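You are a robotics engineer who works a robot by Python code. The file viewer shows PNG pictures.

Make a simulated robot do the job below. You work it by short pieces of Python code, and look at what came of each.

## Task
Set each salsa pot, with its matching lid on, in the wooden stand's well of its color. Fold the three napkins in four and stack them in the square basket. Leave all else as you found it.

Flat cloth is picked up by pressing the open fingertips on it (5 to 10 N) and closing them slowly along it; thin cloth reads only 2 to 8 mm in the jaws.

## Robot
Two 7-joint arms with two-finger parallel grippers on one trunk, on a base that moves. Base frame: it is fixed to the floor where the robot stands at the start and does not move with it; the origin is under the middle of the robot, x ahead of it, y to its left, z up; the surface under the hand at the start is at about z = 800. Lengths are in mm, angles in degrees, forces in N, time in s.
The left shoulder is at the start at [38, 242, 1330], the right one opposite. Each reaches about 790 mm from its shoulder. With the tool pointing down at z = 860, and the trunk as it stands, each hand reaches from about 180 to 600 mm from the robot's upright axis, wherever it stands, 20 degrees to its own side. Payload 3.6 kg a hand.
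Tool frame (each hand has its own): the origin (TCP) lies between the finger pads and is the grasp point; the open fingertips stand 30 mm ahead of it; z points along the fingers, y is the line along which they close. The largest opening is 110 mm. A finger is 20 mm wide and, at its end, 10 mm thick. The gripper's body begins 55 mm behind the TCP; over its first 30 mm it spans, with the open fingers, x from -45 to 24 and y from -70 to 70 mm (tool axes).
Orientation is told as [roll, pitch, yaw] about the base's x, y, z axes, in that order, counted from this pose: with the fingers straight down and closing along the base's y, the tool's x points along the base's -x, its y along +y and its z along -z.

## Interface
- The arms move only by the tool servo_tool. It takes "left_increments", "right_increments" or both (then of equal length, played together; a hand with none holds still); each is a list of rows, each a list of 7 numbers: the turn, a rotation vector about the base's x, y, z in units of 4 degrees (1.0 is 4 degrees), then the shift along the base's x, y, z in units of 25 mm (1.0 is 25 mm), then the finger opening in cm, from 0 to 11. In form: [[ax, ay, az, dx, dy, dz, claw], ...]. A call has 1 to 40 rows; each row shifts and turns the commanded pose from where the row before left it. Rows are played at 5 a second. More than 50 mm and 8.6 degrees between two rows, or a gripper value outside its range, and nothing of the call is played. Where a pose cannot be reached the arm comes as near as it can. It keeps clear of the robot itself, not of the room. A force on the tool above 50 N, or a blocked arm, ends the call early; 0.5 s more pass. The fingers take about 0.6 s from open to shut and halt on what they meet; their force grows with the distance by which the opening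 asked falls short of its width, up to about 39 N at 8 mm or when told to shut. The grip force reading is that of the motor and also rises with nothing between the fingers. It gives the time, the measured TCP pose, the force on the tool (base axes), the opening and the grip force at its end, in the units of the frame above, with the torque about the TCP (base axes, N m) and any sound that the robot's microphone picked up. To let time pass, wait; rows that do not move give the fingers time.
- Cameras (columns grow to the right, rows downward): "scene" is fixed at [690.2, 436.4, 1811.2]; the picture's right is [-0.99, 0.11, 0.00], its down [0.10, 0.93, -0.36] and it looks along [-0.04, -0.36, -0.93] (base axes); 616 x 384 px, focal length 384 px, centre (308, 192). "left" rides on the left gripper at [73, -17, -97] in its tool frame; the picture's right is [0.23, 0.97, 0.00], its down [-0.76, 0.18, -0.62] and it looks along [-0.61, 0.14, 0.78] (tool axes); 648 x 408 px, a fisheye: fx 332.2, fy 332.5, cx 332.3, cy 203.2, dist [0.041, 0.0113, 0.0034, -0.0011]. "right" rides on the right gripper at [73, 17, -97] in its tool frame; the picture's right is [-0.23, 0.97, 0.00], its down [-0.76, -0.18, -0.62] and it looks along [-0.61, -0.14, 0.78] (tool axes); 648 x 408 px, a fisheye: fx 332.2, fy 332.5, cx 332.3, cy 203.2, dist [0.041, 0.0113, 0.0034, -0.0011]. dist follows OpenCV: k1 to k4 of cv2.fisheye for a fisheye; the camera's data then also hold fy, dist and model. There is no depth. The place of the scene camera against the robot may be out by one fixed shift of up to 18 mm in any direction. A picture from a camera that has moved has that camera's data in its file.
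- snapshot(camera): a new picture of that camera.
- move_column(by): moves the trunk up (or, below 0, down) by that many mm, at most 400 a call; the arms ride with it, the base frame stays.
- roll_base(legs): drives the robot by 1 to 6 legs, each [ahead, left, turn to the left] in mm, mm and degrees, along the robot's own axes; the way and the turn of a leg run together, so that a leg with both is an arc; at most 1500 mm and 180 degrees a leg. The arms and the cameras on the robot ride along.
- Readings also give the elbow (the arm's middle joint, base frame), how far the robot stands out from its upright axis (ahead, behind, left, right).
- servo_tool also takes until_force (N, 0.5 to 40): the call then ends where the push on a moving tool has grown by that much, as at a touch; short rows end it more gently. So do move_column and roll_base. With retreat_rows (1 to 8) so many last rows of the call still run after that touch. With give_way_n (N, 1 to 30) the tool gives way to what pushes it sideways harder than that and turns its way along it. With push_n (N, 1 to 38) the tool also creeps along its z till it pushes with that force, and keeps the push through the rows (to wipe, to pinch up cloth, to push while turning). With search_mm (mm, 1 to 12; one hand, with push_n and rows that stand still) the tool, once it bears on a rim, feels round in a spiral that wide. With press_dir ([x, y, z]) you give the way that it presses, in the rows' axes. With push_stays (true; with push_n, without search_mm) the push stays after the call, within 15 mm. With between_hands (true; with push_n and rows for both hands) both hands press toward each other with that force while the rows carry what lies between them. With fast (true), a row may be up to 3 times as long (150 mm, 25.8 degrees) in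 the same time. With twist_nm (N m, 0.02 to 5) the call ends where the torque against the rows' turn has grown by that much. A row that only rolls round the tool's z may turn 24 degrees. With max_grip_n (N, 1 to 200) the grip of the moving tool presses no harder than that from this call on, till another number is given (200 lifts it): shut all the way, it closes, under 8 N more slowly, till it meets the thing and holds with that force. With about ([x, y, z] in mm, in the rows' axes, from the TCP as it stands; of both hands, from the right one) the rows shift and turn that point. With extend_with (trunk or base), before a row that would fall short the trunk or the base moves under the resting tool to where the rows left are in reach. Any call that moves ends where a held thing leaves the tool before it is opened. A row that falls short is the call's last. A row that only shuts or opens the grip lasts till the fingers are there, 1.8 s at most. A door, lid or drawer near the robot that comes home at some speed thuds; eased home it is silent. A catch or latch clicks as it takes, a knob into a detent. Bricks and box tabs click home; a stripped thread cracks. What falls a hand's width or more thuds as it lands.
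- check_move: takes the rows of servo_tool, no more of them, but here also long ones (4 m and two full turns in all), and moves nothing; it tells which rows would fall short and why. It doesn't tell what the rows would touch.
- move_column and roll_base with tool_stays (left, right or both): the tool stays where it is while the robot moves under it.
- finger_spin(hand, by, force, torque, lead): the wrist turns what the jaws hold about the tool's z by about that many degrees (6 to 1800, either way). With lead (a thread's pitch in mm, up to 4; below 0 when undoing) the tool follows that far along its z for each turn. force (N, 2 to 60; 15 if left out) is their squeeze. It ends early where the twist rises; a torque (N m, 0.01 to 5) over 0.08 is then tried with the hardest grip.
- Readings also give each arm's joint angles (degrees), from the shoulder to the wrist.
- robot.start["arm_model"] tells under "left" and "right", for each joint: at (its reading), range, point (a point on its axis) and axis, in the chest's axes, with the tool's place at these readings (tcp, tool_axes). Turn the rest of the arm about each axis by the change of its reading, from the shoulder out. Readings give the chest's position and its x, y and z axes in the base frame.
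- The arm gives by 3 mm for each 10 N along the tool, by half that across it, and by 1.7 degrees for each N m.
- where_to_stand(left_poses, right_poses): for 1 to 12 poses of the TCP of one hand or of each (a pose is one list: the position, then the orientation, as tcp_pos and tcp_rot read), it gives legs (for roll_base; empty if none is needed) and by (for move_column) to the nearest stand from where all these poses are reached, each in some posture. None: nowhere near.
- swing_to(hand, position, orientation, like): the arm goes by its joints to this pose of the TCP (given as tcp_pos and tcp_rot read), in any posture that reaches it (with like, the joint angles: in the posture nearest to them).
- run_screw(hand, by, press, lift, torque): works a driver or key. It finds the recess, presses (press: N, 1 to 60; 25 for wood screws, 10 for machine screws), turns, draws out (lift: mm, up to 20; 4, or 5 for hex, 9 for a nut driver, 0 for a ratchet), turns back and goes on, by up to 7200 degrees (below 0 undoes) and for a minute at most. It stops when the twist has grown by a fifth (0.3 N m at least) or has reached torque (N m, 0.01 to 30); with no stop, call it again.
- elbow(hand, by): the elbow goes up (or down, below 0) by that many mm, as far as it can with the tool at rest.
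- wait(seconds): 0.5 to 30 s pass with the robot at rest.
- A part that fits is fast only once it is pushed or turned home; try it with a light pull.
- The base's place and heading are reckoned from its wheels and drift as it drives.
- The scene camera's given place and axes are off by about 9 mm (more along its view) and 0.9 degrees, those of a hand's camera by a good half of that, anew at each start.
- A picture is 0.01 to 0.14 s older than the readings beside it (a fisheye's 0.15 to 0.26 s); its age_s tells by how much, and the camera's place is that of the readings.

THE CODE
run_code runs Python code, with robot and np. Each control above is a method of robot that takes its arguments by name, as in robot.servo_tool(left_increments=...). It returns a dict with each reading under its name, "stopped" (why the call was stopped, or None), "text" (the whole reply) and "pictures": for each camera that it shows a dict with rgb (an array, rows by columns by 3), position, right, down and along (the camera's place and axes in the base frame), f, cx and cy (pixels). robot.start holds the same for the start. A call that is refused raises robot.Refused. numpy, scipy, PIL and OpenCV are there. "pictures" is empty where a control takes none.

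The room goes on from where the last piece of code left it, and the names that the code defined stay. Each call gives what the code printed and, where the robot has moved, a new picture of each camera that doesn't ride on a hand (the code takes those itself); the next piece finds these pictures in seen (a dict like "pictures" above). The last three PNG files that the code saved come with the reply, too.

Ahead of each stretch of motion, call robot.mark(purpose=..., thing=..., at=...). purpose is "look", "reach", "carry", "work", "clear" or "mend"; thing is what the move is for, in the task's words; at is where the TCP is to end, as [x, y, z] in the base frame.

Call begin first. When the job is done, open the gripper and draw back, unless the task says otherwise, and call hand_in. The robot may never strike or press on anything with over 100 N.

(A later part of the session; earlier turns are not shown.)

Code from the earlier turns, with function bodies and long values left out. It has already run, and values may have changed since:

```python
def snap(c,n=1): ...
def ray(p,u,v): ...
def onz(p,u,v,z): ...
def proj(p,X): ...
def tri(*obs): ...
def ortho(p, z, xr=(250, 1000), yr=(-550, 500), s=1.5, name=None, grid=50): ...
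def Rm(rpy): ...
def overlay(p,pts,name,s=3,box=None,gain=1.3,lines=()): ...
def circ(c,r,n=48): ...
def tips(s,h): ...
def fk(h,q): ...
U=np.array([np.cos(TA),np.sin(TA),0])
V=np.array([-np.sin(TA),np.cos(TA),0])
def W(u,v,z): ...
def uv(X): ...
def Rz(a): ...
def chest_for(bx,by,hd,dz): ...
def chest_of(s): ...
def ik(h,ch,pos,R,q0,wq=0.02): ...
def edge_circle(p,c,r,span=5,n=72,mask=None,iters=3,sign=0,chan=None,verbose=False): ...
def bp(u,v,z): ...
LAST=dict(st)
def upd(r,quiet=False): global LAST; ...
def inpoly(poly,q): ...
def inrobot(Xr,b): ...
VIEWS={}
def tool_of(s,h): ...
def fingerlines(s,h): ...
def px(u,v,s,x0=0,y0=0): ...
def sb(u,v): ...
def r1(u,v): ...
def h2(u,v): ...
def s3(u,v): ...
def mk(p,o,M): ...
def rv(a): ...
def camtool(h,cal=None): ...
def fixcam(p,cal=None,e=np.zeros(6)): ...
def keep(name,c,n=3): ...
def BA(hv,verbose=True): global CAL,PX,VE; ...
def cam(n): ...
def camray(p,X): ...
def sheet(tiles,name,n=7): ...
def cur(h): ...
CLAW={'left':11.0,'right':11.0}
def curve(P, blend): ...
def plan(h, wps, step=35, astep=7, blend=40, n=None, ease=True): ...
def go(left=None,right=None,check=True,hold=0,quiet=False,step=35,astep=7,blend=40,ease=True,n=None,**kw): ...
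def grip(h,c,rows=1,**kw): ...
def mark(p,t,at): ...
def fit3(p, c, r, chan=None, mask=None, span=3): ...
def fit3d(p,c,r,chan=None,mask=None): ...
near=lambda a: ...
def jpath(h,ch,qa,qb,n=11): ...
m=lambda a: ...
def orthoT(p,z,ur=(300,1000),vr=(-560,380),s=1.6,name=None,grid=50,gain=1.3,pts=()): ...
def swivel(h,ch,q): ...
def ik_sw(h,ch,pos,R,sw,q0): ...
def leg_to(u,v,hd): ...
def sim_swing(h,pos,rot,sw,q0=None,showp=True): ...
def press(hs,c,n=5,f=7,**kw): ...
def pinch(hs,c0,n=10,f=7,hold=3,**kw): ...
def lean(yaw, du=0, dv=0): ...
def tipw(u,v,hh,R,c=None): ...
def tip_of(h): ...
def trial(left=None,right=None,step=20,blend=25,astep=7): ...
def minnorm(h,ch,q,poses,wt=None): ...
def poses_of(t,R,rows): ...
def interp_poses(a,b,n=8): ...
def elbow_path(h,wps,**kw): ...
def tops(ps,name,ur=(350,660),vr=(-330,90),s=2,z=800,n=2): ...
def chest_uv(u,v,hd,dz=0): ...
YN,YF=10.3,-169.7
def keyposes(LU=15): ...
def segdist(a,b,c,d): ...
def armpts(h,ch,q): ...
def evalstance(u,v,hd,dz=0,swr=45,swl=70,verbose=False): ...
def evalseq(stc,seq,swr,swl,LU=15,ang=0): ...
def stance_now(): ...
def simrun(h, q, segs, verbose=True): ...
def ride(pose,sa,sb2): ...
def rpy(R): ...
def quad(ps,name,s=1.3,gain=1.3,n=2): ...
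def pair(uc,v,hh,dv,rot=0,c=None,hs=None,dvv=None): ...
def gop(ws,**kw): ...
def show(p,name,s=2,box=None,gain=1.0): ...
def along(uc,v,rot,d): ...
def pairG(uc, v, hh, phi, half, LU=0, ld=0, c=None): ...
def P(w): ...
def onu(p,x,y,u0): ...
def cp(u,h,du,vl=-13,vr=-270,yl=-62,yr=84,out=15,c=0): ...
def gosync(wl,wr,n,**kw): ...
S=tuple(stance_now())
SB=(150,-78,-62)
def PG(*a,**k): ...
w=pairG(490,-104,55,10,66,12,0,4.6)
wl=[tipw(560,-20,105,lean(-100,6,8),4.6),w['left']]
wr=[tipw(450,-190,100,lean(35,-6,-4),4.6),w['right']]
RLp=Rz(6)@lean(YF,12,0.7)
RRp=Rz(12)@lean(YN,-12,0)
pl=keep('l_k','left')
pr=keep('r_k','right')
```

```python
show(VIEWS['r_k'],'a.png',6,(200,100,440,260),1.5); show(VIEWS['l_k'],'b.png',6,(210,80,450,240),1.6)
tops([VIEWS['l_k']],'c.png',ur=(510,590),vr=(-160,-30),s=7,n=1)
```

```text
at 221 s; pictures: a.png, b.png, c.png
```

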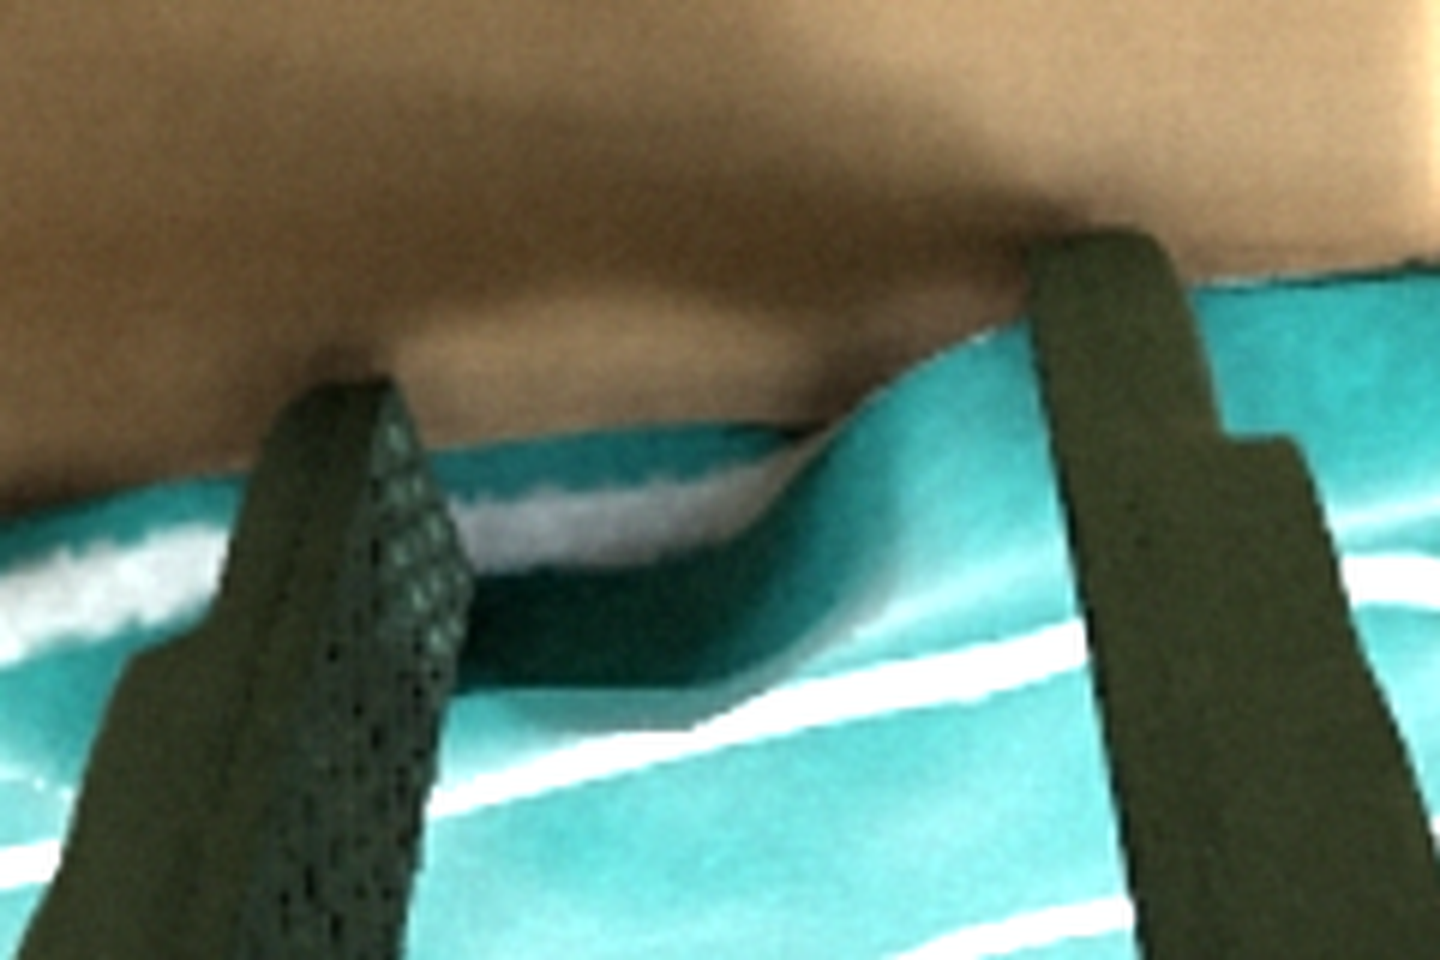

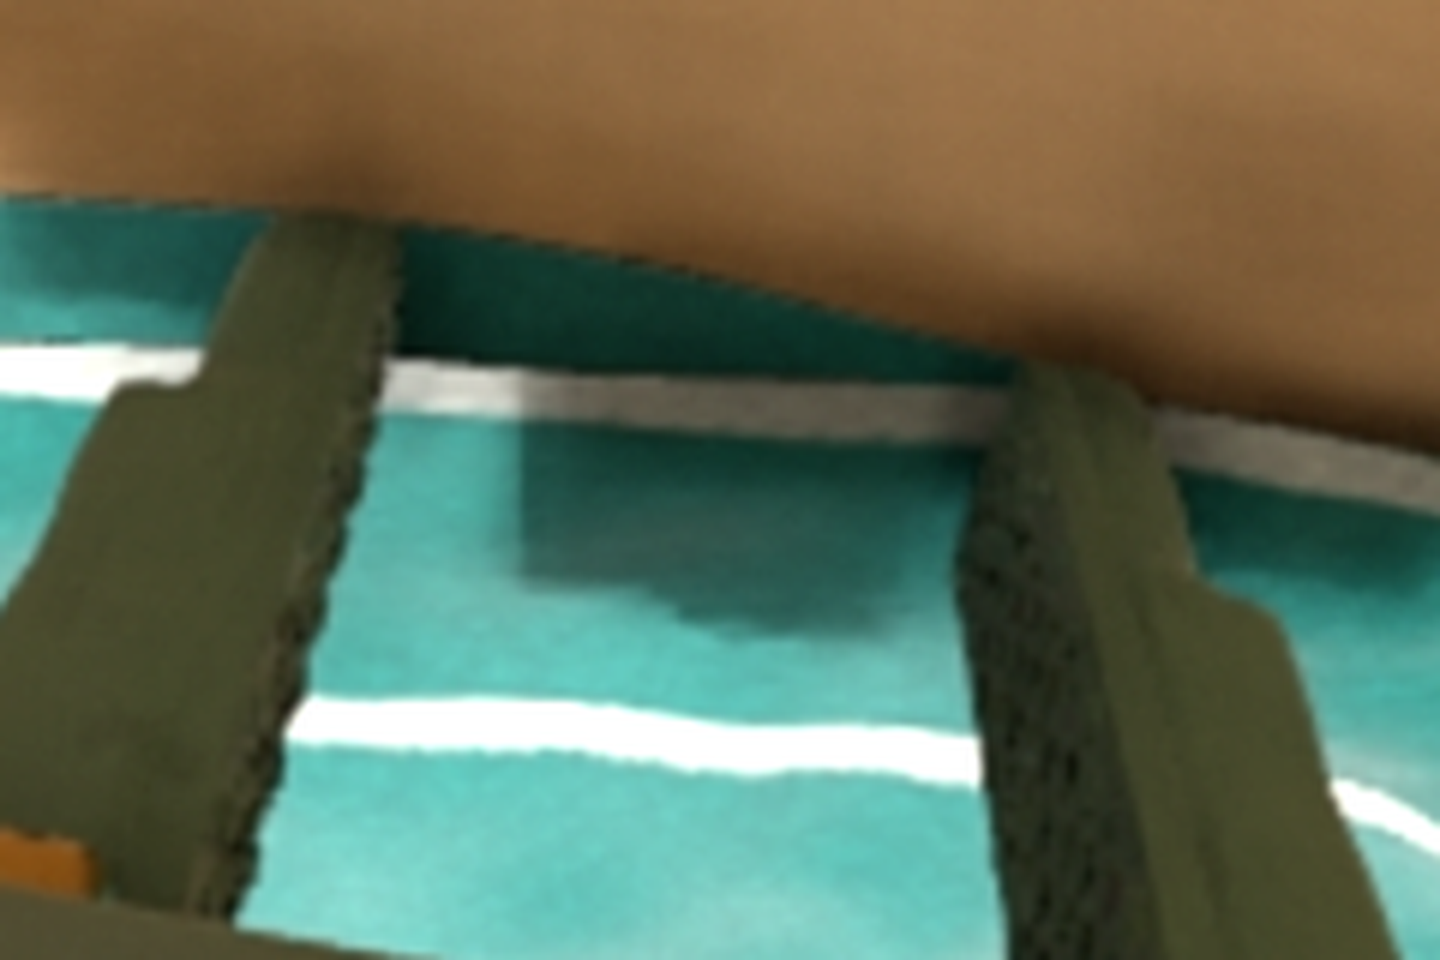

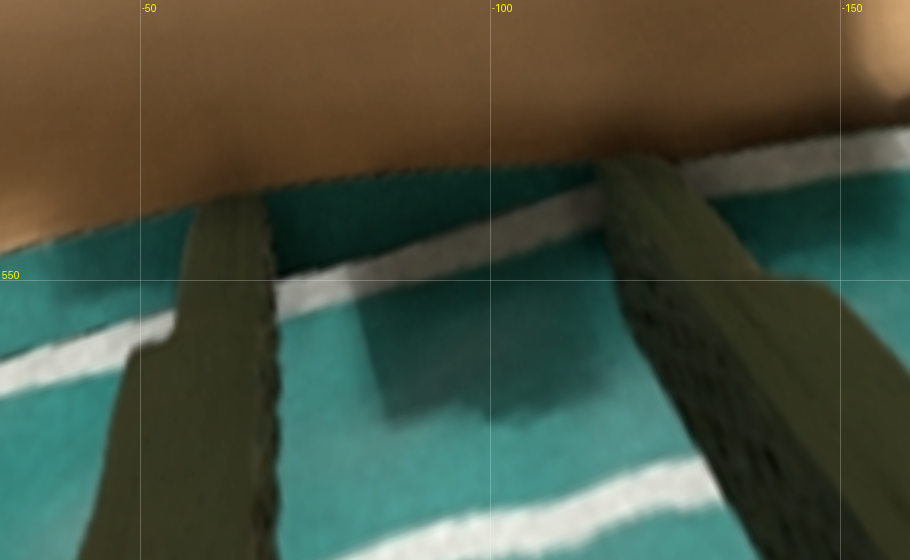

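```python
def pinch2(spec,c0,f=7,n=9,hold=3,asym=1.0):
    # spec: hand -> (unit direction of hand shift in base frame, tilt rotvec in degrees)
    cs=list(np.linspace(c0,1.0,n+1)[1:])+[0.0]; rows={}
    for h,(d,tl) in spec.items():
        prev=c0; R_=[[*(np.array(tl)/4),0,0,0,c0]]
        for c in cs:
            s=asym*(prev-max(c,0.2))*10/2; prev=c; R_.append([0,0,0,*(np.array(d)*s/25),float(c)])
        R_+= [[0,0,0,0,0,0,0.0]]*hold
        rows[h+'_increments']=np.round(np.array(R_,float),4).tolist()
    r=robot.servo_tool(**rows,push_n=f)
    for h in spec: CLAW[h]=0.0
    return upd(r)
pinch2({'left':(-Rz(6)@V,U*0.5),'right':(-Rz(12)@V,U*1.0)},4.6)
pl=keep('l_m','left'); pr=keep('r_m','right')
quad([pl,pr],'b.png',s=1.5,gain=1.5); print(tip_of('left'),tip_of('right'))
show(pl,'a.png',5,(200,60,460,230),1.7); show(pr,'c.png',5,(190,80,450,250),1.5)
```

```text
t 224.1 stopped: None
  left uvz [ 565.4 -112.5  833.5] rot [-0.1, -11.7, -163.4] F [0.0, 0.9, 5.7] op 2.9 gf 8.4 q [53, 6, -82, 53, 92, -86, -82] el [ 491.  131. 1136.]
  right uvz [ 420.5 -140.2  830.9] rot [1.6, -12.7, 22.2] F [-2.7, 3.4, 8.3] op 1.6 gf 11.4 q [21, 19, -67, 99, 46, -93, 63] el [ 175. -354. 1048.]
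  extra {'left_mean force': [-0.06, 1.47, 6.76], 'right_mean force': [-2.43, 3.19, 6.98], "left joints allow a turn about the tool's z of": [90.0, -250.0], "right joints allow a turn about the tool's z of": [120.0, -290.0]}
[ 559.3 -113.1  804.1] [ 426.8 -138.1  801.6]
at 224 s; pictures: scene, b.png, a.png, c.png
```

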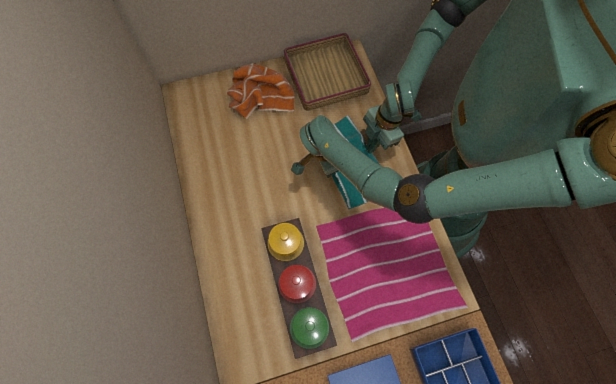

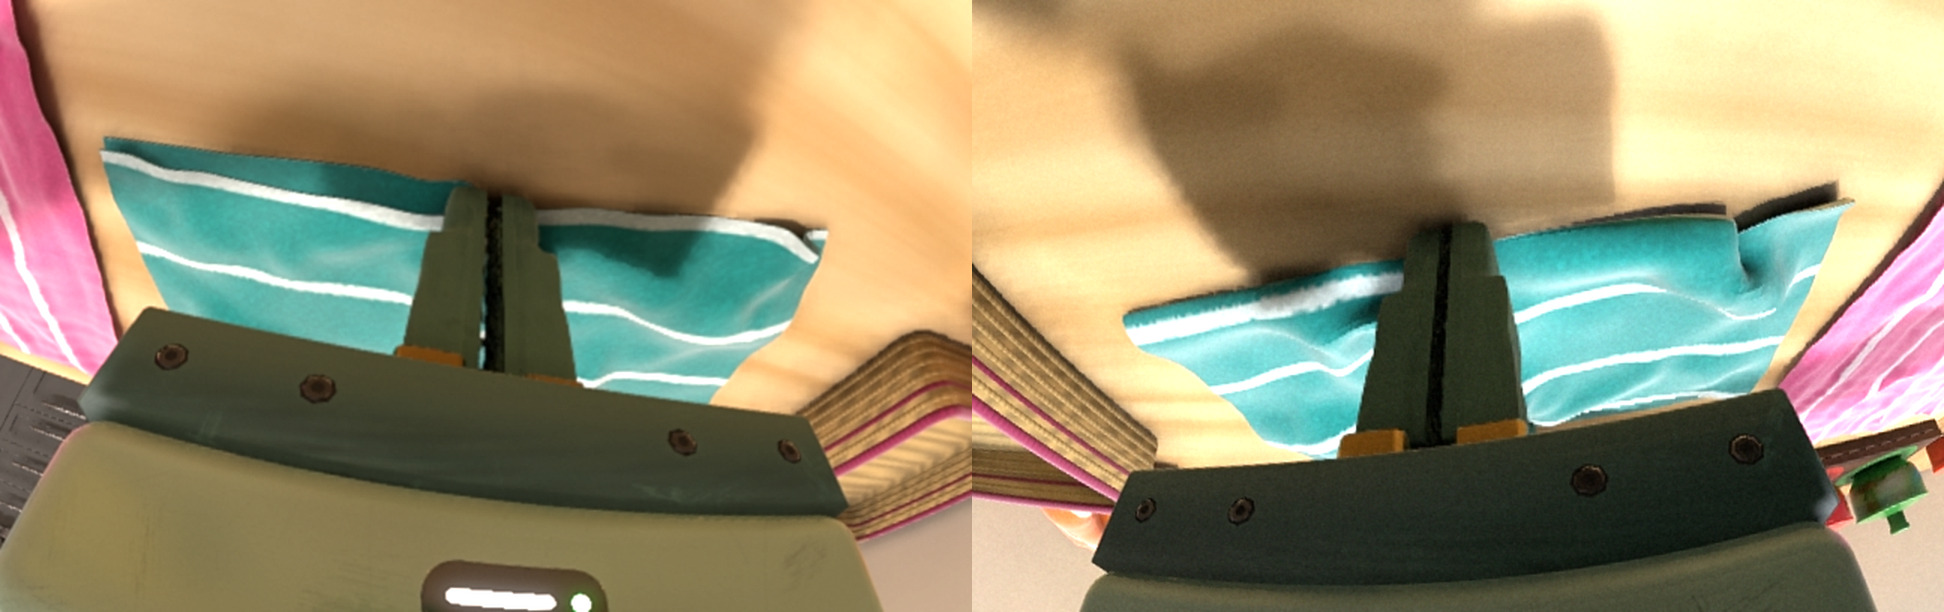

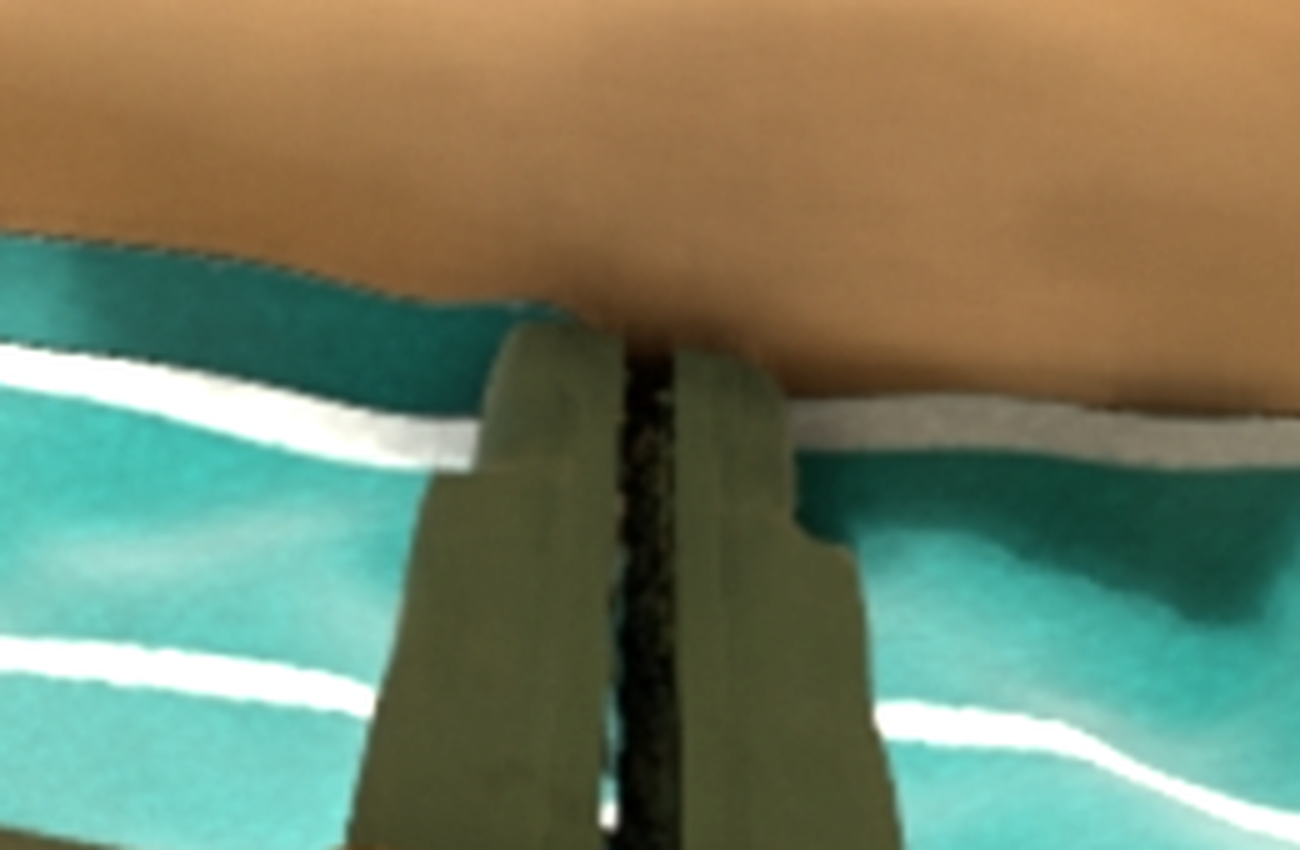

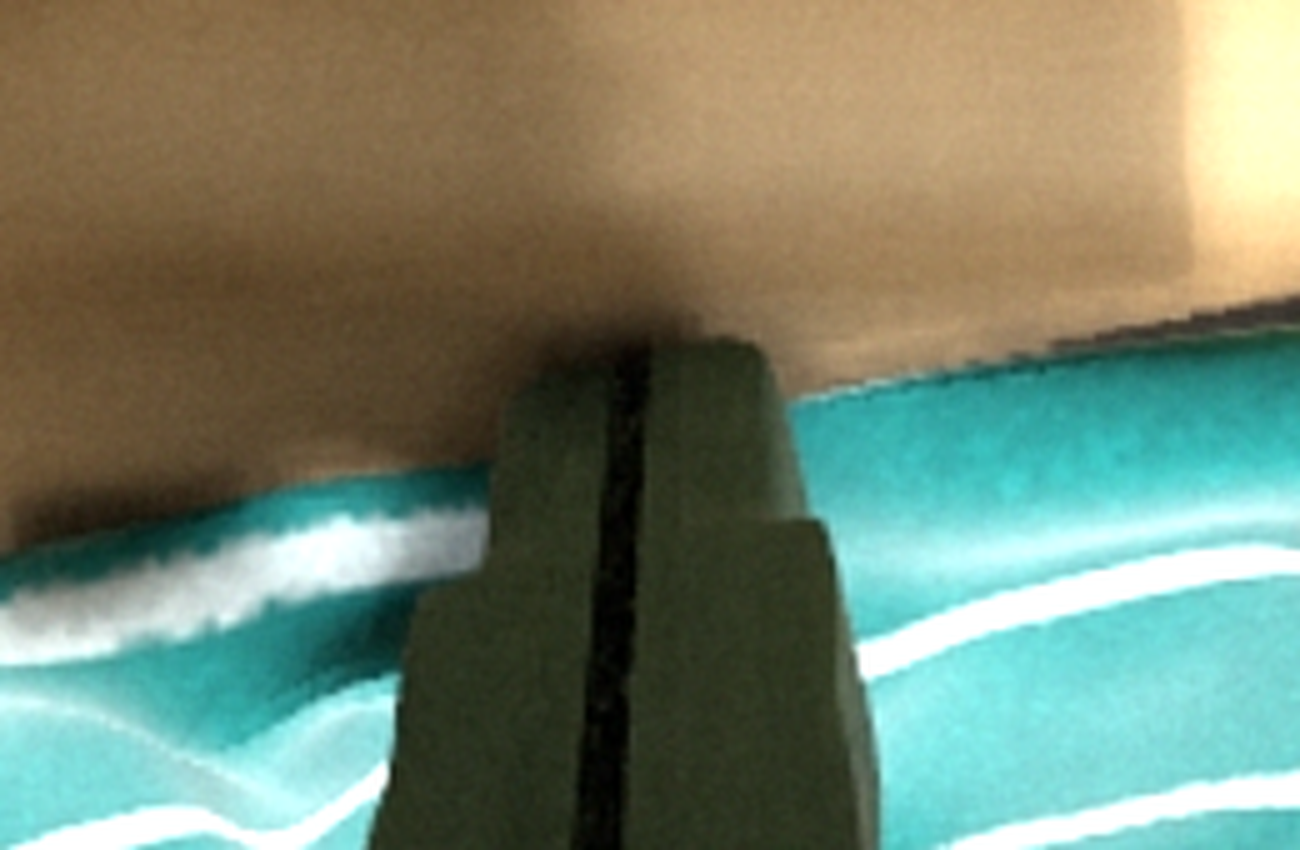

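```python
mark('work','teal napkin: second fold',W(426,-140,890))
gosync([tipw(558.5,-113,20,RLp,0),tipw(557,-116,65,Rz(9)@lean(YF,12,0),0)],[tipw(427,-139,18,RRp,0),tipw(426,-140,64,Rz(10)@lean(YN,-12,0),0)],6)
ps=keep('s_n','scene'); pl=keep('l_n','left'); pr=keep('r_n','right')
show(pl,'a.png',2.6,(40,0,648,300),1.6); show(pr,'c.png',2.6,(0,20,608,320),1.5); show(ps,'b.png',6,(280,90,440,230),1.4)
```

```text
t 226.2 stopped: None
  left uvz [ 563.  -114.9  891.9] rot [0.5, -12.3, -160.8] F [0.6, -0.2, 0.1] op 2.9 gf 8.4 q [57, 12, -81, 68, 98, -94, -69] el [ 514.  158. 1154.]
  right uvz [ 420.9 -144.   890.5] rot [-0.7, -11.7, 20.6] F [0.4, -0.1, 0.6] op 1.6 gf 12.0 q [21, 18, -63, 110, 54, -112, 73] el [ 178. -351. 1048.]
  extra {"left joints allow a turn about the tool's z of": [100.0, -240.0], "right joints allow a turn about the tool's z of": [110.0, -290.0]}
at 226 s; pictures: scene, a.png, c.png, b.png
```

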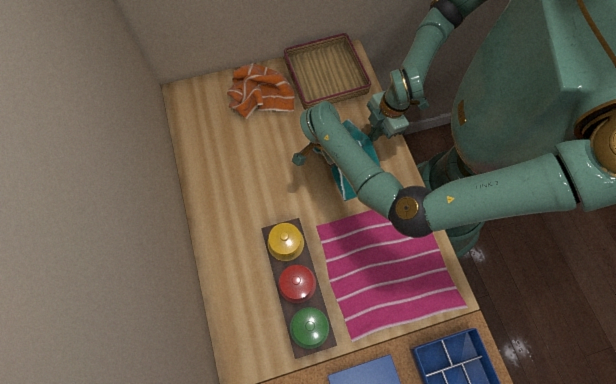

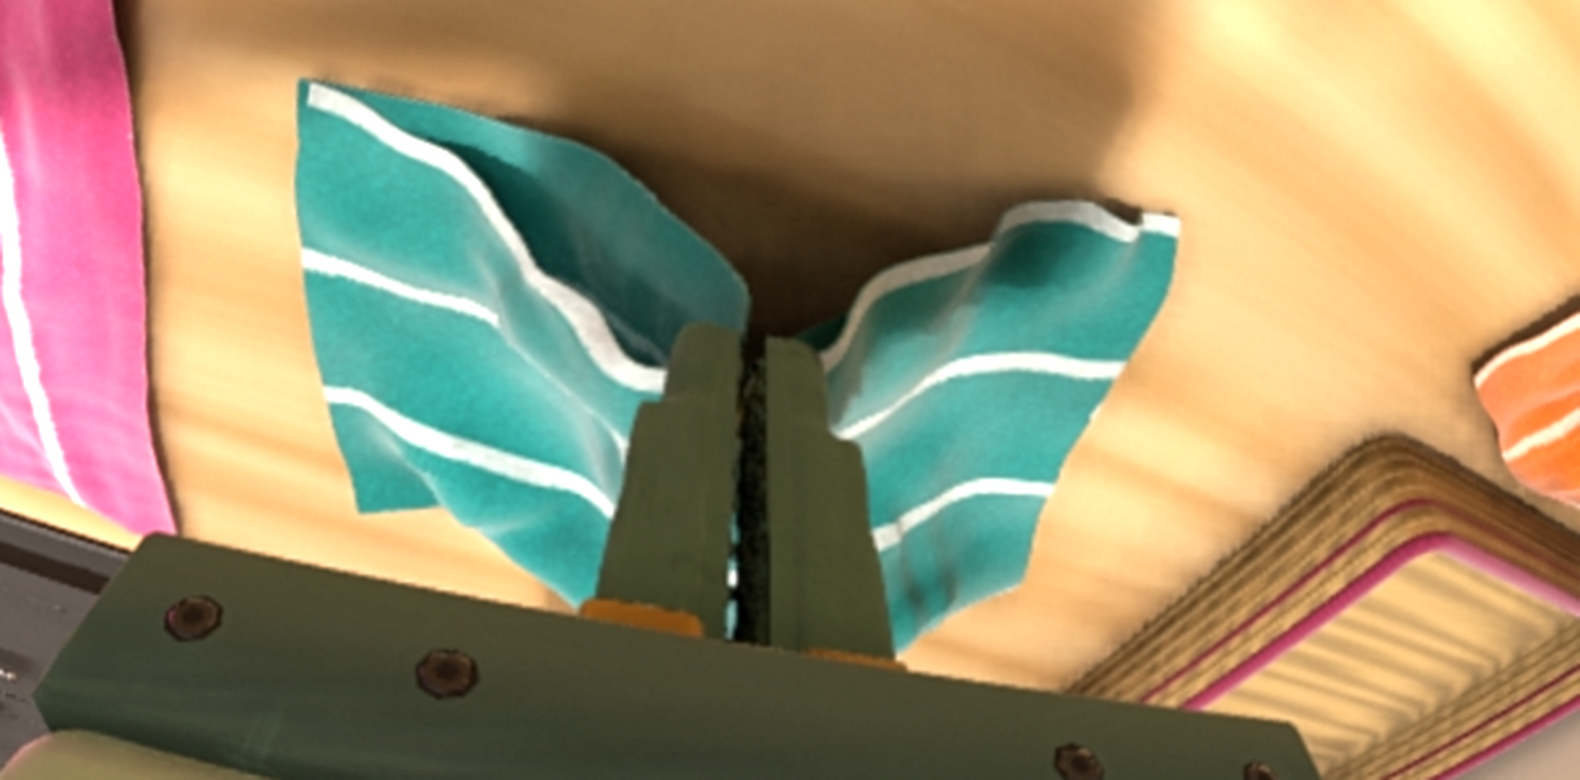

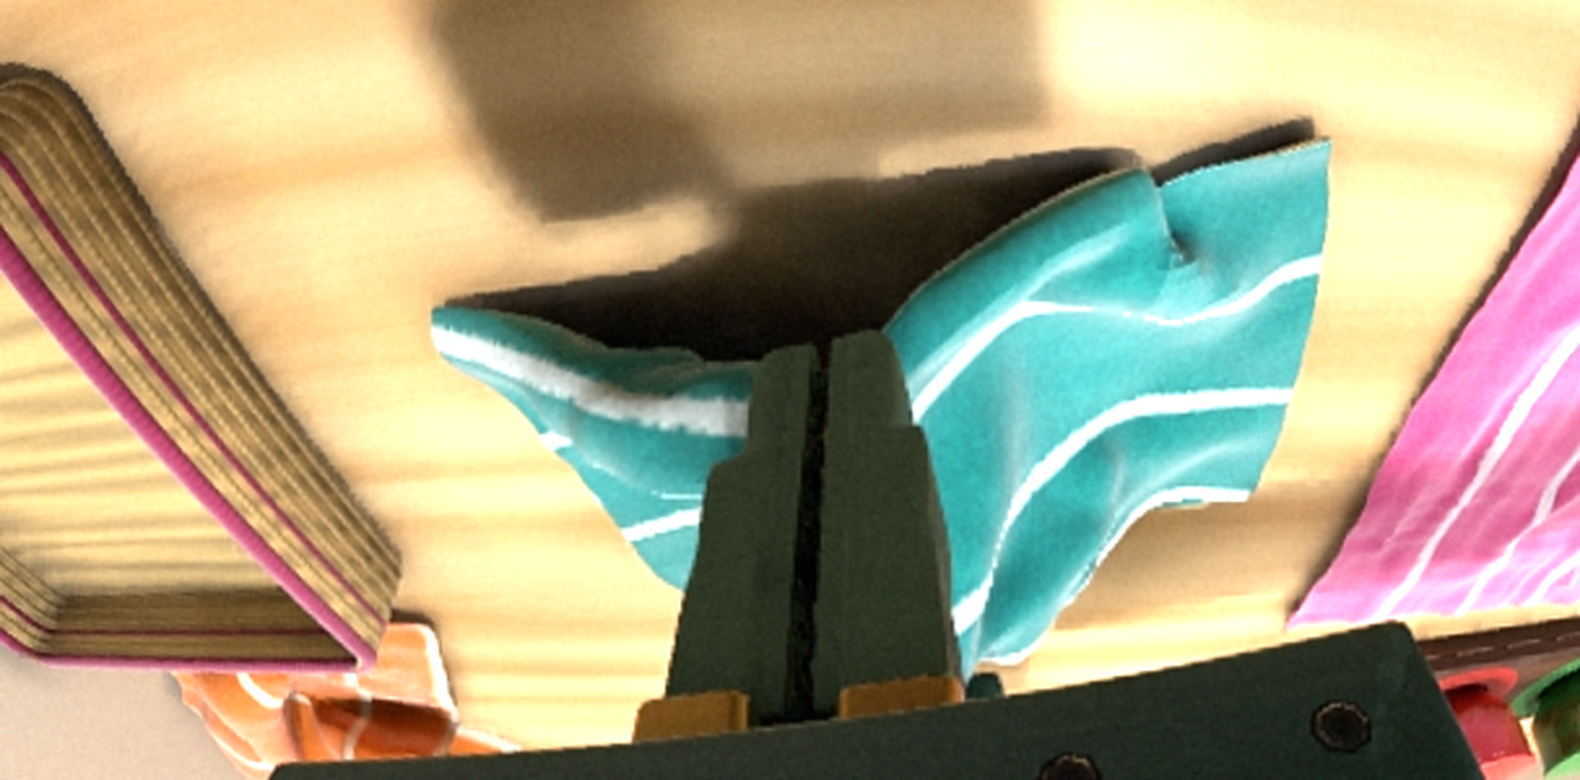

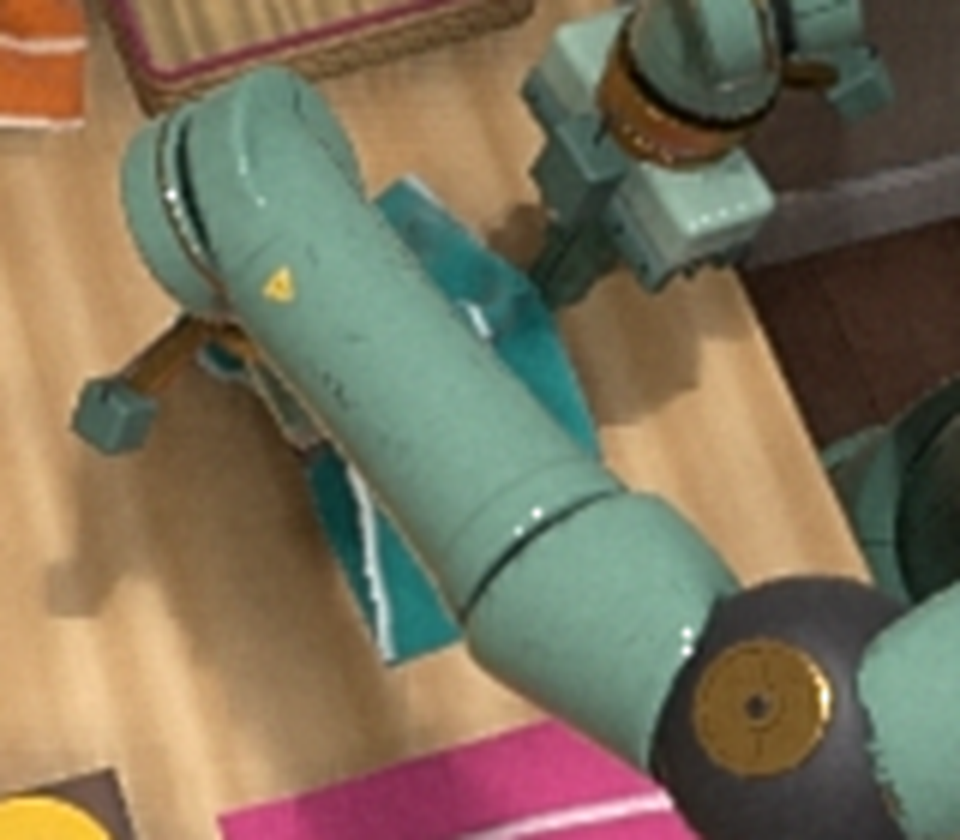

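```python
ws=[pairG(488,-150,150,7,66.5,12,0,0),pairG(472,-222,190,1.8,66.5,12,0,0)]
print(elbow_path('right',[w['right'] for w in ws]),elbow_path('left',[w['left'] for w in ws]))
mark('carry','teal napkin to the basket',ws[-1]['right'][0])
gosync([w['left'] for w in ws],[w['right'] for w in ws],10)
ps=keep('s_o','scene'); pl=keep('l_o','left'); pr=keep('r_o','right')
quad([pl,pr],'b.png',s=1.5,gain=1.4); show(ps,'a.png',6,(270,40,430,200),1.4); print(leg_to(*SB))
```

```text
(array([ 177., -409., 1076.]), array([  25.,   28.,  -48.,  134.,   92., -147.,  103.]), array([ 177., -409., 1076.]), array([  25.,   28.,  -48.,  134.,   92., -147.,  103.])) (array([ 516.,   62., 1225.]), array([  71.,   -5.,  -80.,   59.,  113., -109.,  -62.]), array([ 516.,   62., 1225.]), array([  71.,   -5.,  -80.,   59.,  113., -109.,  -62.]))
t 228.7 stopped: None
  left uvz [ 544.9 -220.6 1019.3] rot [0.0, -11.6, -168.0] F [0.7, -0.2, -0.1] op 2.9 gf 7.9 q [72, -5, -80, 59, 113, -109, -61] el [ 516.   62. 1225.]
  right uvz [ 399.8 -223.6 1019. ] rot [-0.1, -12.0, 12.0] F [0.5, -0.1, 0.3] op 1.6 gf 11.5 q [30, 31, -53, 134, 91, -141, 103] el [ 187. -426. 1091.]
  extra {"left joints allow a turn about the tool's z of": [110.0, -260.0], "right joints allow a turn about the tool's z of": [70.0, -270.0]}
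[50.81729114382773, -52.057561503901965, -42.5]
at 230 s; pictures: scene, b.png, a.png
```

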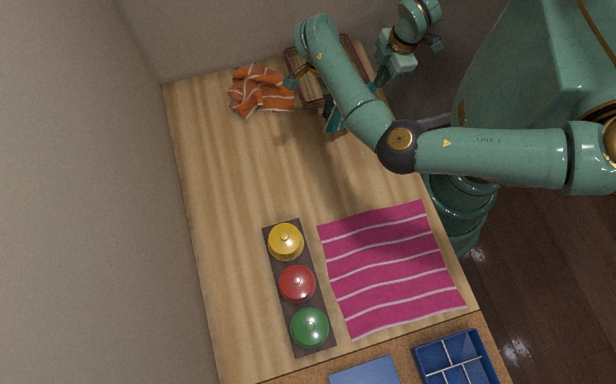

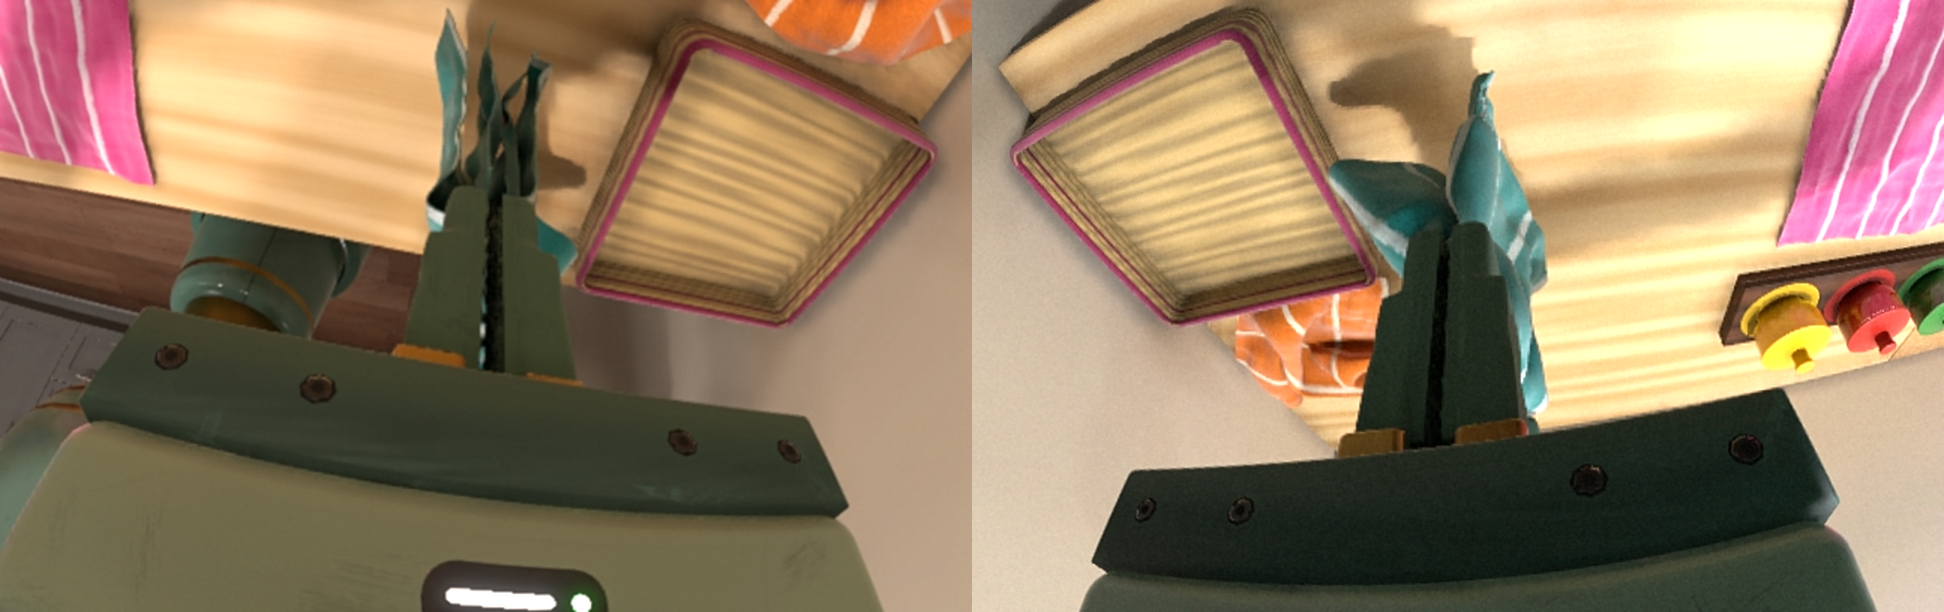

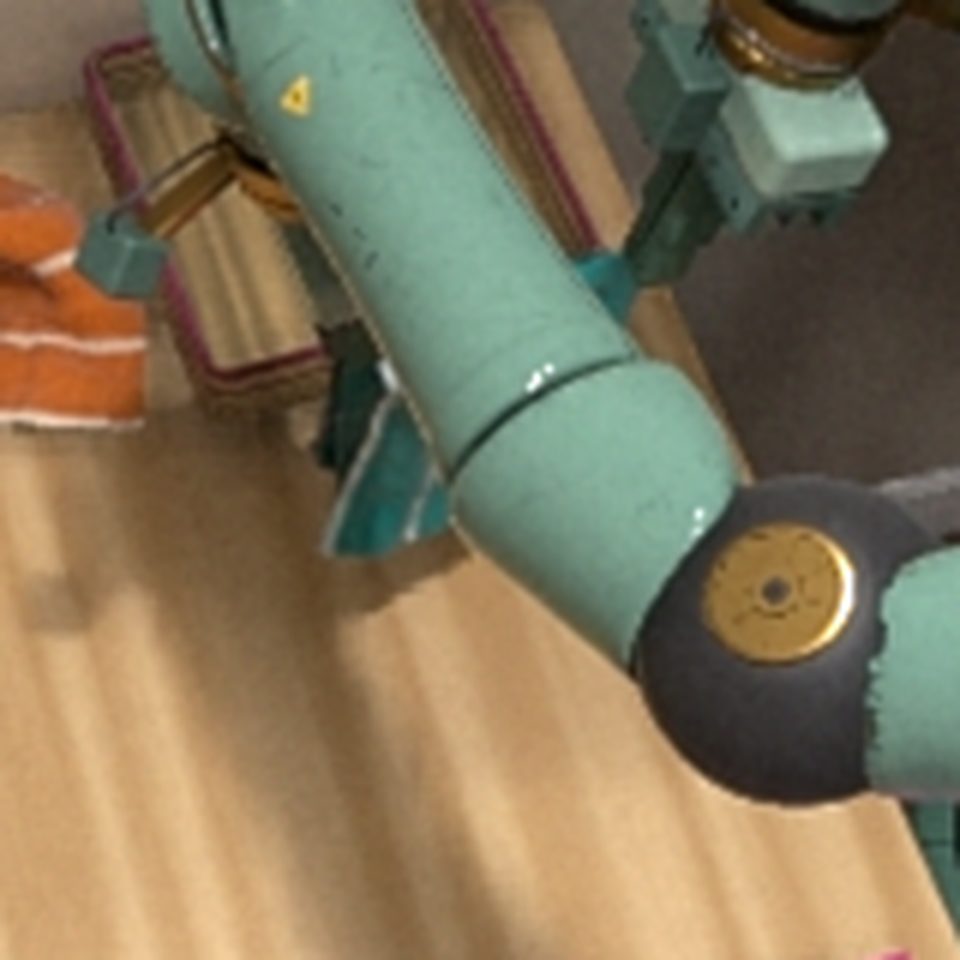

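```python
r=robot.roll_base(legs=[leg_to(*SB)],tool_stays='both'); upd(r); print(stance_now(),tip_of('left'),tip_of('right'))
ps=keep('s_p','scene'); pl=keep('l_p','left'); pr=keep('r_p','right')
quad([pl,pr],'b.png',s=1.5,gain=1.4); tops([pl,pr],'c.png',ur=(330,620),vr=(-570,-200),s=2.4,z=842)
```

```text
t 236.9 stopped: None
  left uvz [ 545.8 -221.9 1019.6] rot [0.1, -11.7, -168.1] F [0.3, -0.7, 0.0] op 2.9 gf 8.1 q [57, 72, -76, 126, 106, -89, -38] el [ 685.   44. 1265.]
  right uvz [ 400.7 -224.7 1019.2] rot [0.0, -12.0, 11.3] F [0.6, -0.4, 0.5] op 1.6 gf 11.2 q [36, -13, -73, 101, 80, -139, 76] el [ 117. -328. 1086.]
[150.1 -77.2 -62.3] [ 539.7 -222.1  990.2] [ 406.9 -224.6  989.9]
at 238 s; pictures: scene, b.png, c.png
```

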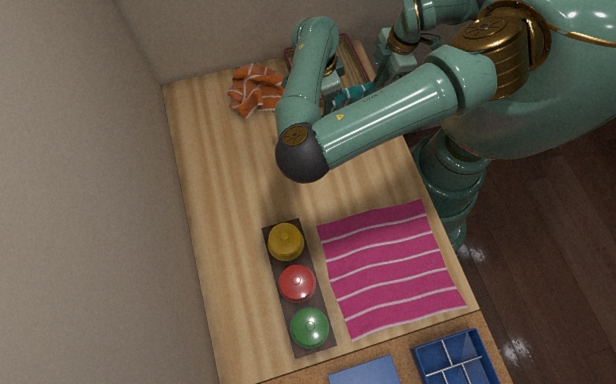

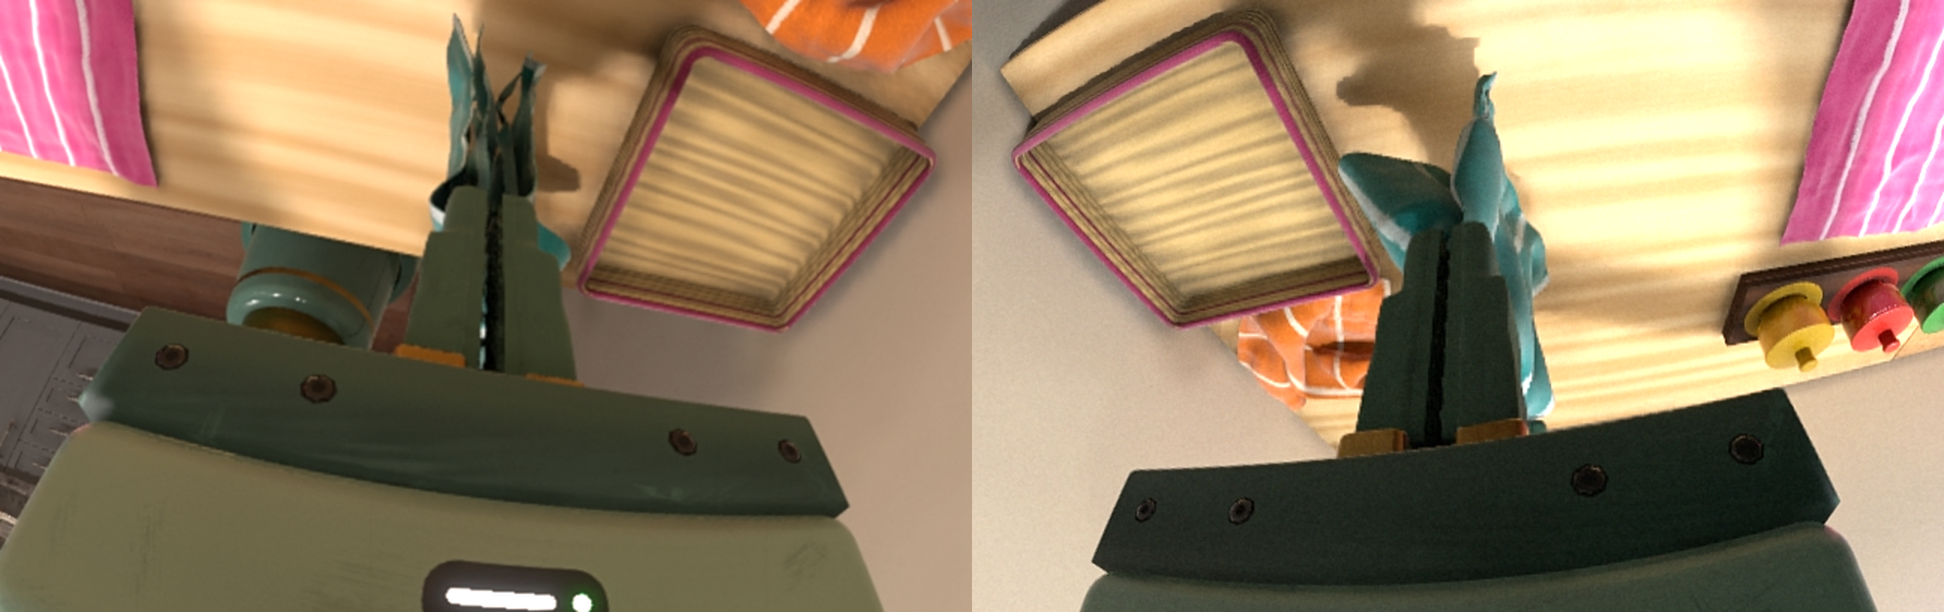

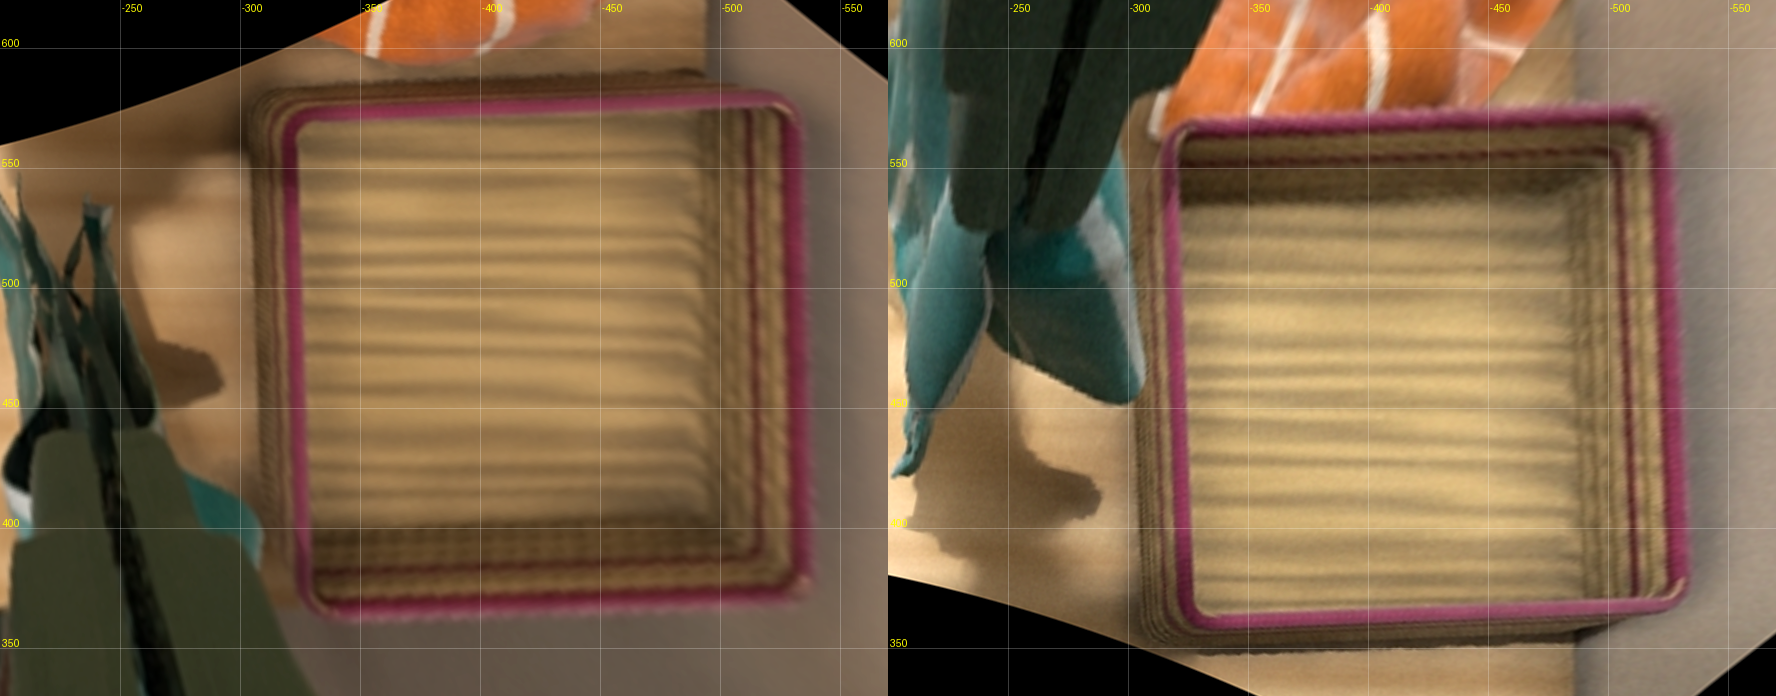

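```python
ws=[pairG(470.5,v,h,1.8,66.5,12,-l,0) for v,h,l in((-232,150,0),(-295,144,0),(-380,108,6),(-440,66,14),(-466,40,18),(-474,24,19))]
print(elbow_path('right',[w['right'] for w in ws]),elbow_path('left',[w['left'] for w in ws]))
mark('carry','teal napkin into the basket',ws[-1]['right'][0])
gosync([w['left'] for w in ws],[w['right'] for w in ws],20)
ps=keep('s_q','scene'); pl=keep('l_q','left'); pr=keep('r_q','right')
quad([pl,pr],'b.png',s=1.5,gain=1.4); tops([pl,pr],'c.png',ur=(330,620),vr=(-570,-280),s=3,z=808); print(tip_of('left'),tip_of('right'))
```

```text
(array([  69., -391., 1094.]), array([ 42.,   1., -71.,  74.,  48., -91.,  30.]), array([  76., -389., 1096.]), array([ 42.,  -0., -74.,  65.,  41., -82.,  27.])) (array([ 588., -132., 1138.]), array([ 49.,  27., -70.,  63.,  83., -59., -71.]), array([ 588., -132., 1138.]), array([ 49.,  27., -70.,  63.,  83., -59., -71.]))
t 242.0 stopped: None
  left uvz [ 543.1 -462.4  851.8] rot [19.0, -11.9, -169.6] F [0.5, -0.6, 0.5] op 2.9 gf 8.3 q [49, 27, -70, 63, 84, -59, -71] el [ 587. -132. 1138.]
  right uvz [ 396.6 -467.5  851. ] rot [-19.3, -11.7, 14.3] F [0.7, -0.2, 0.6] op 1.6 gf 12.0 q [42, 0, -74, 65, 42, -82, 27] el [  75. -391. 1097.]
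  extra {"left joints allow a turn about the tool's z of": [100.0, -240.0], "right joints allow a turn about the tool's z of": [110.0, -220.0]}
[ 537.2 -472.1  824. ] [ 403.  -477.   823.3]
at 242 s; pictures: scene, b.png, c.png
```

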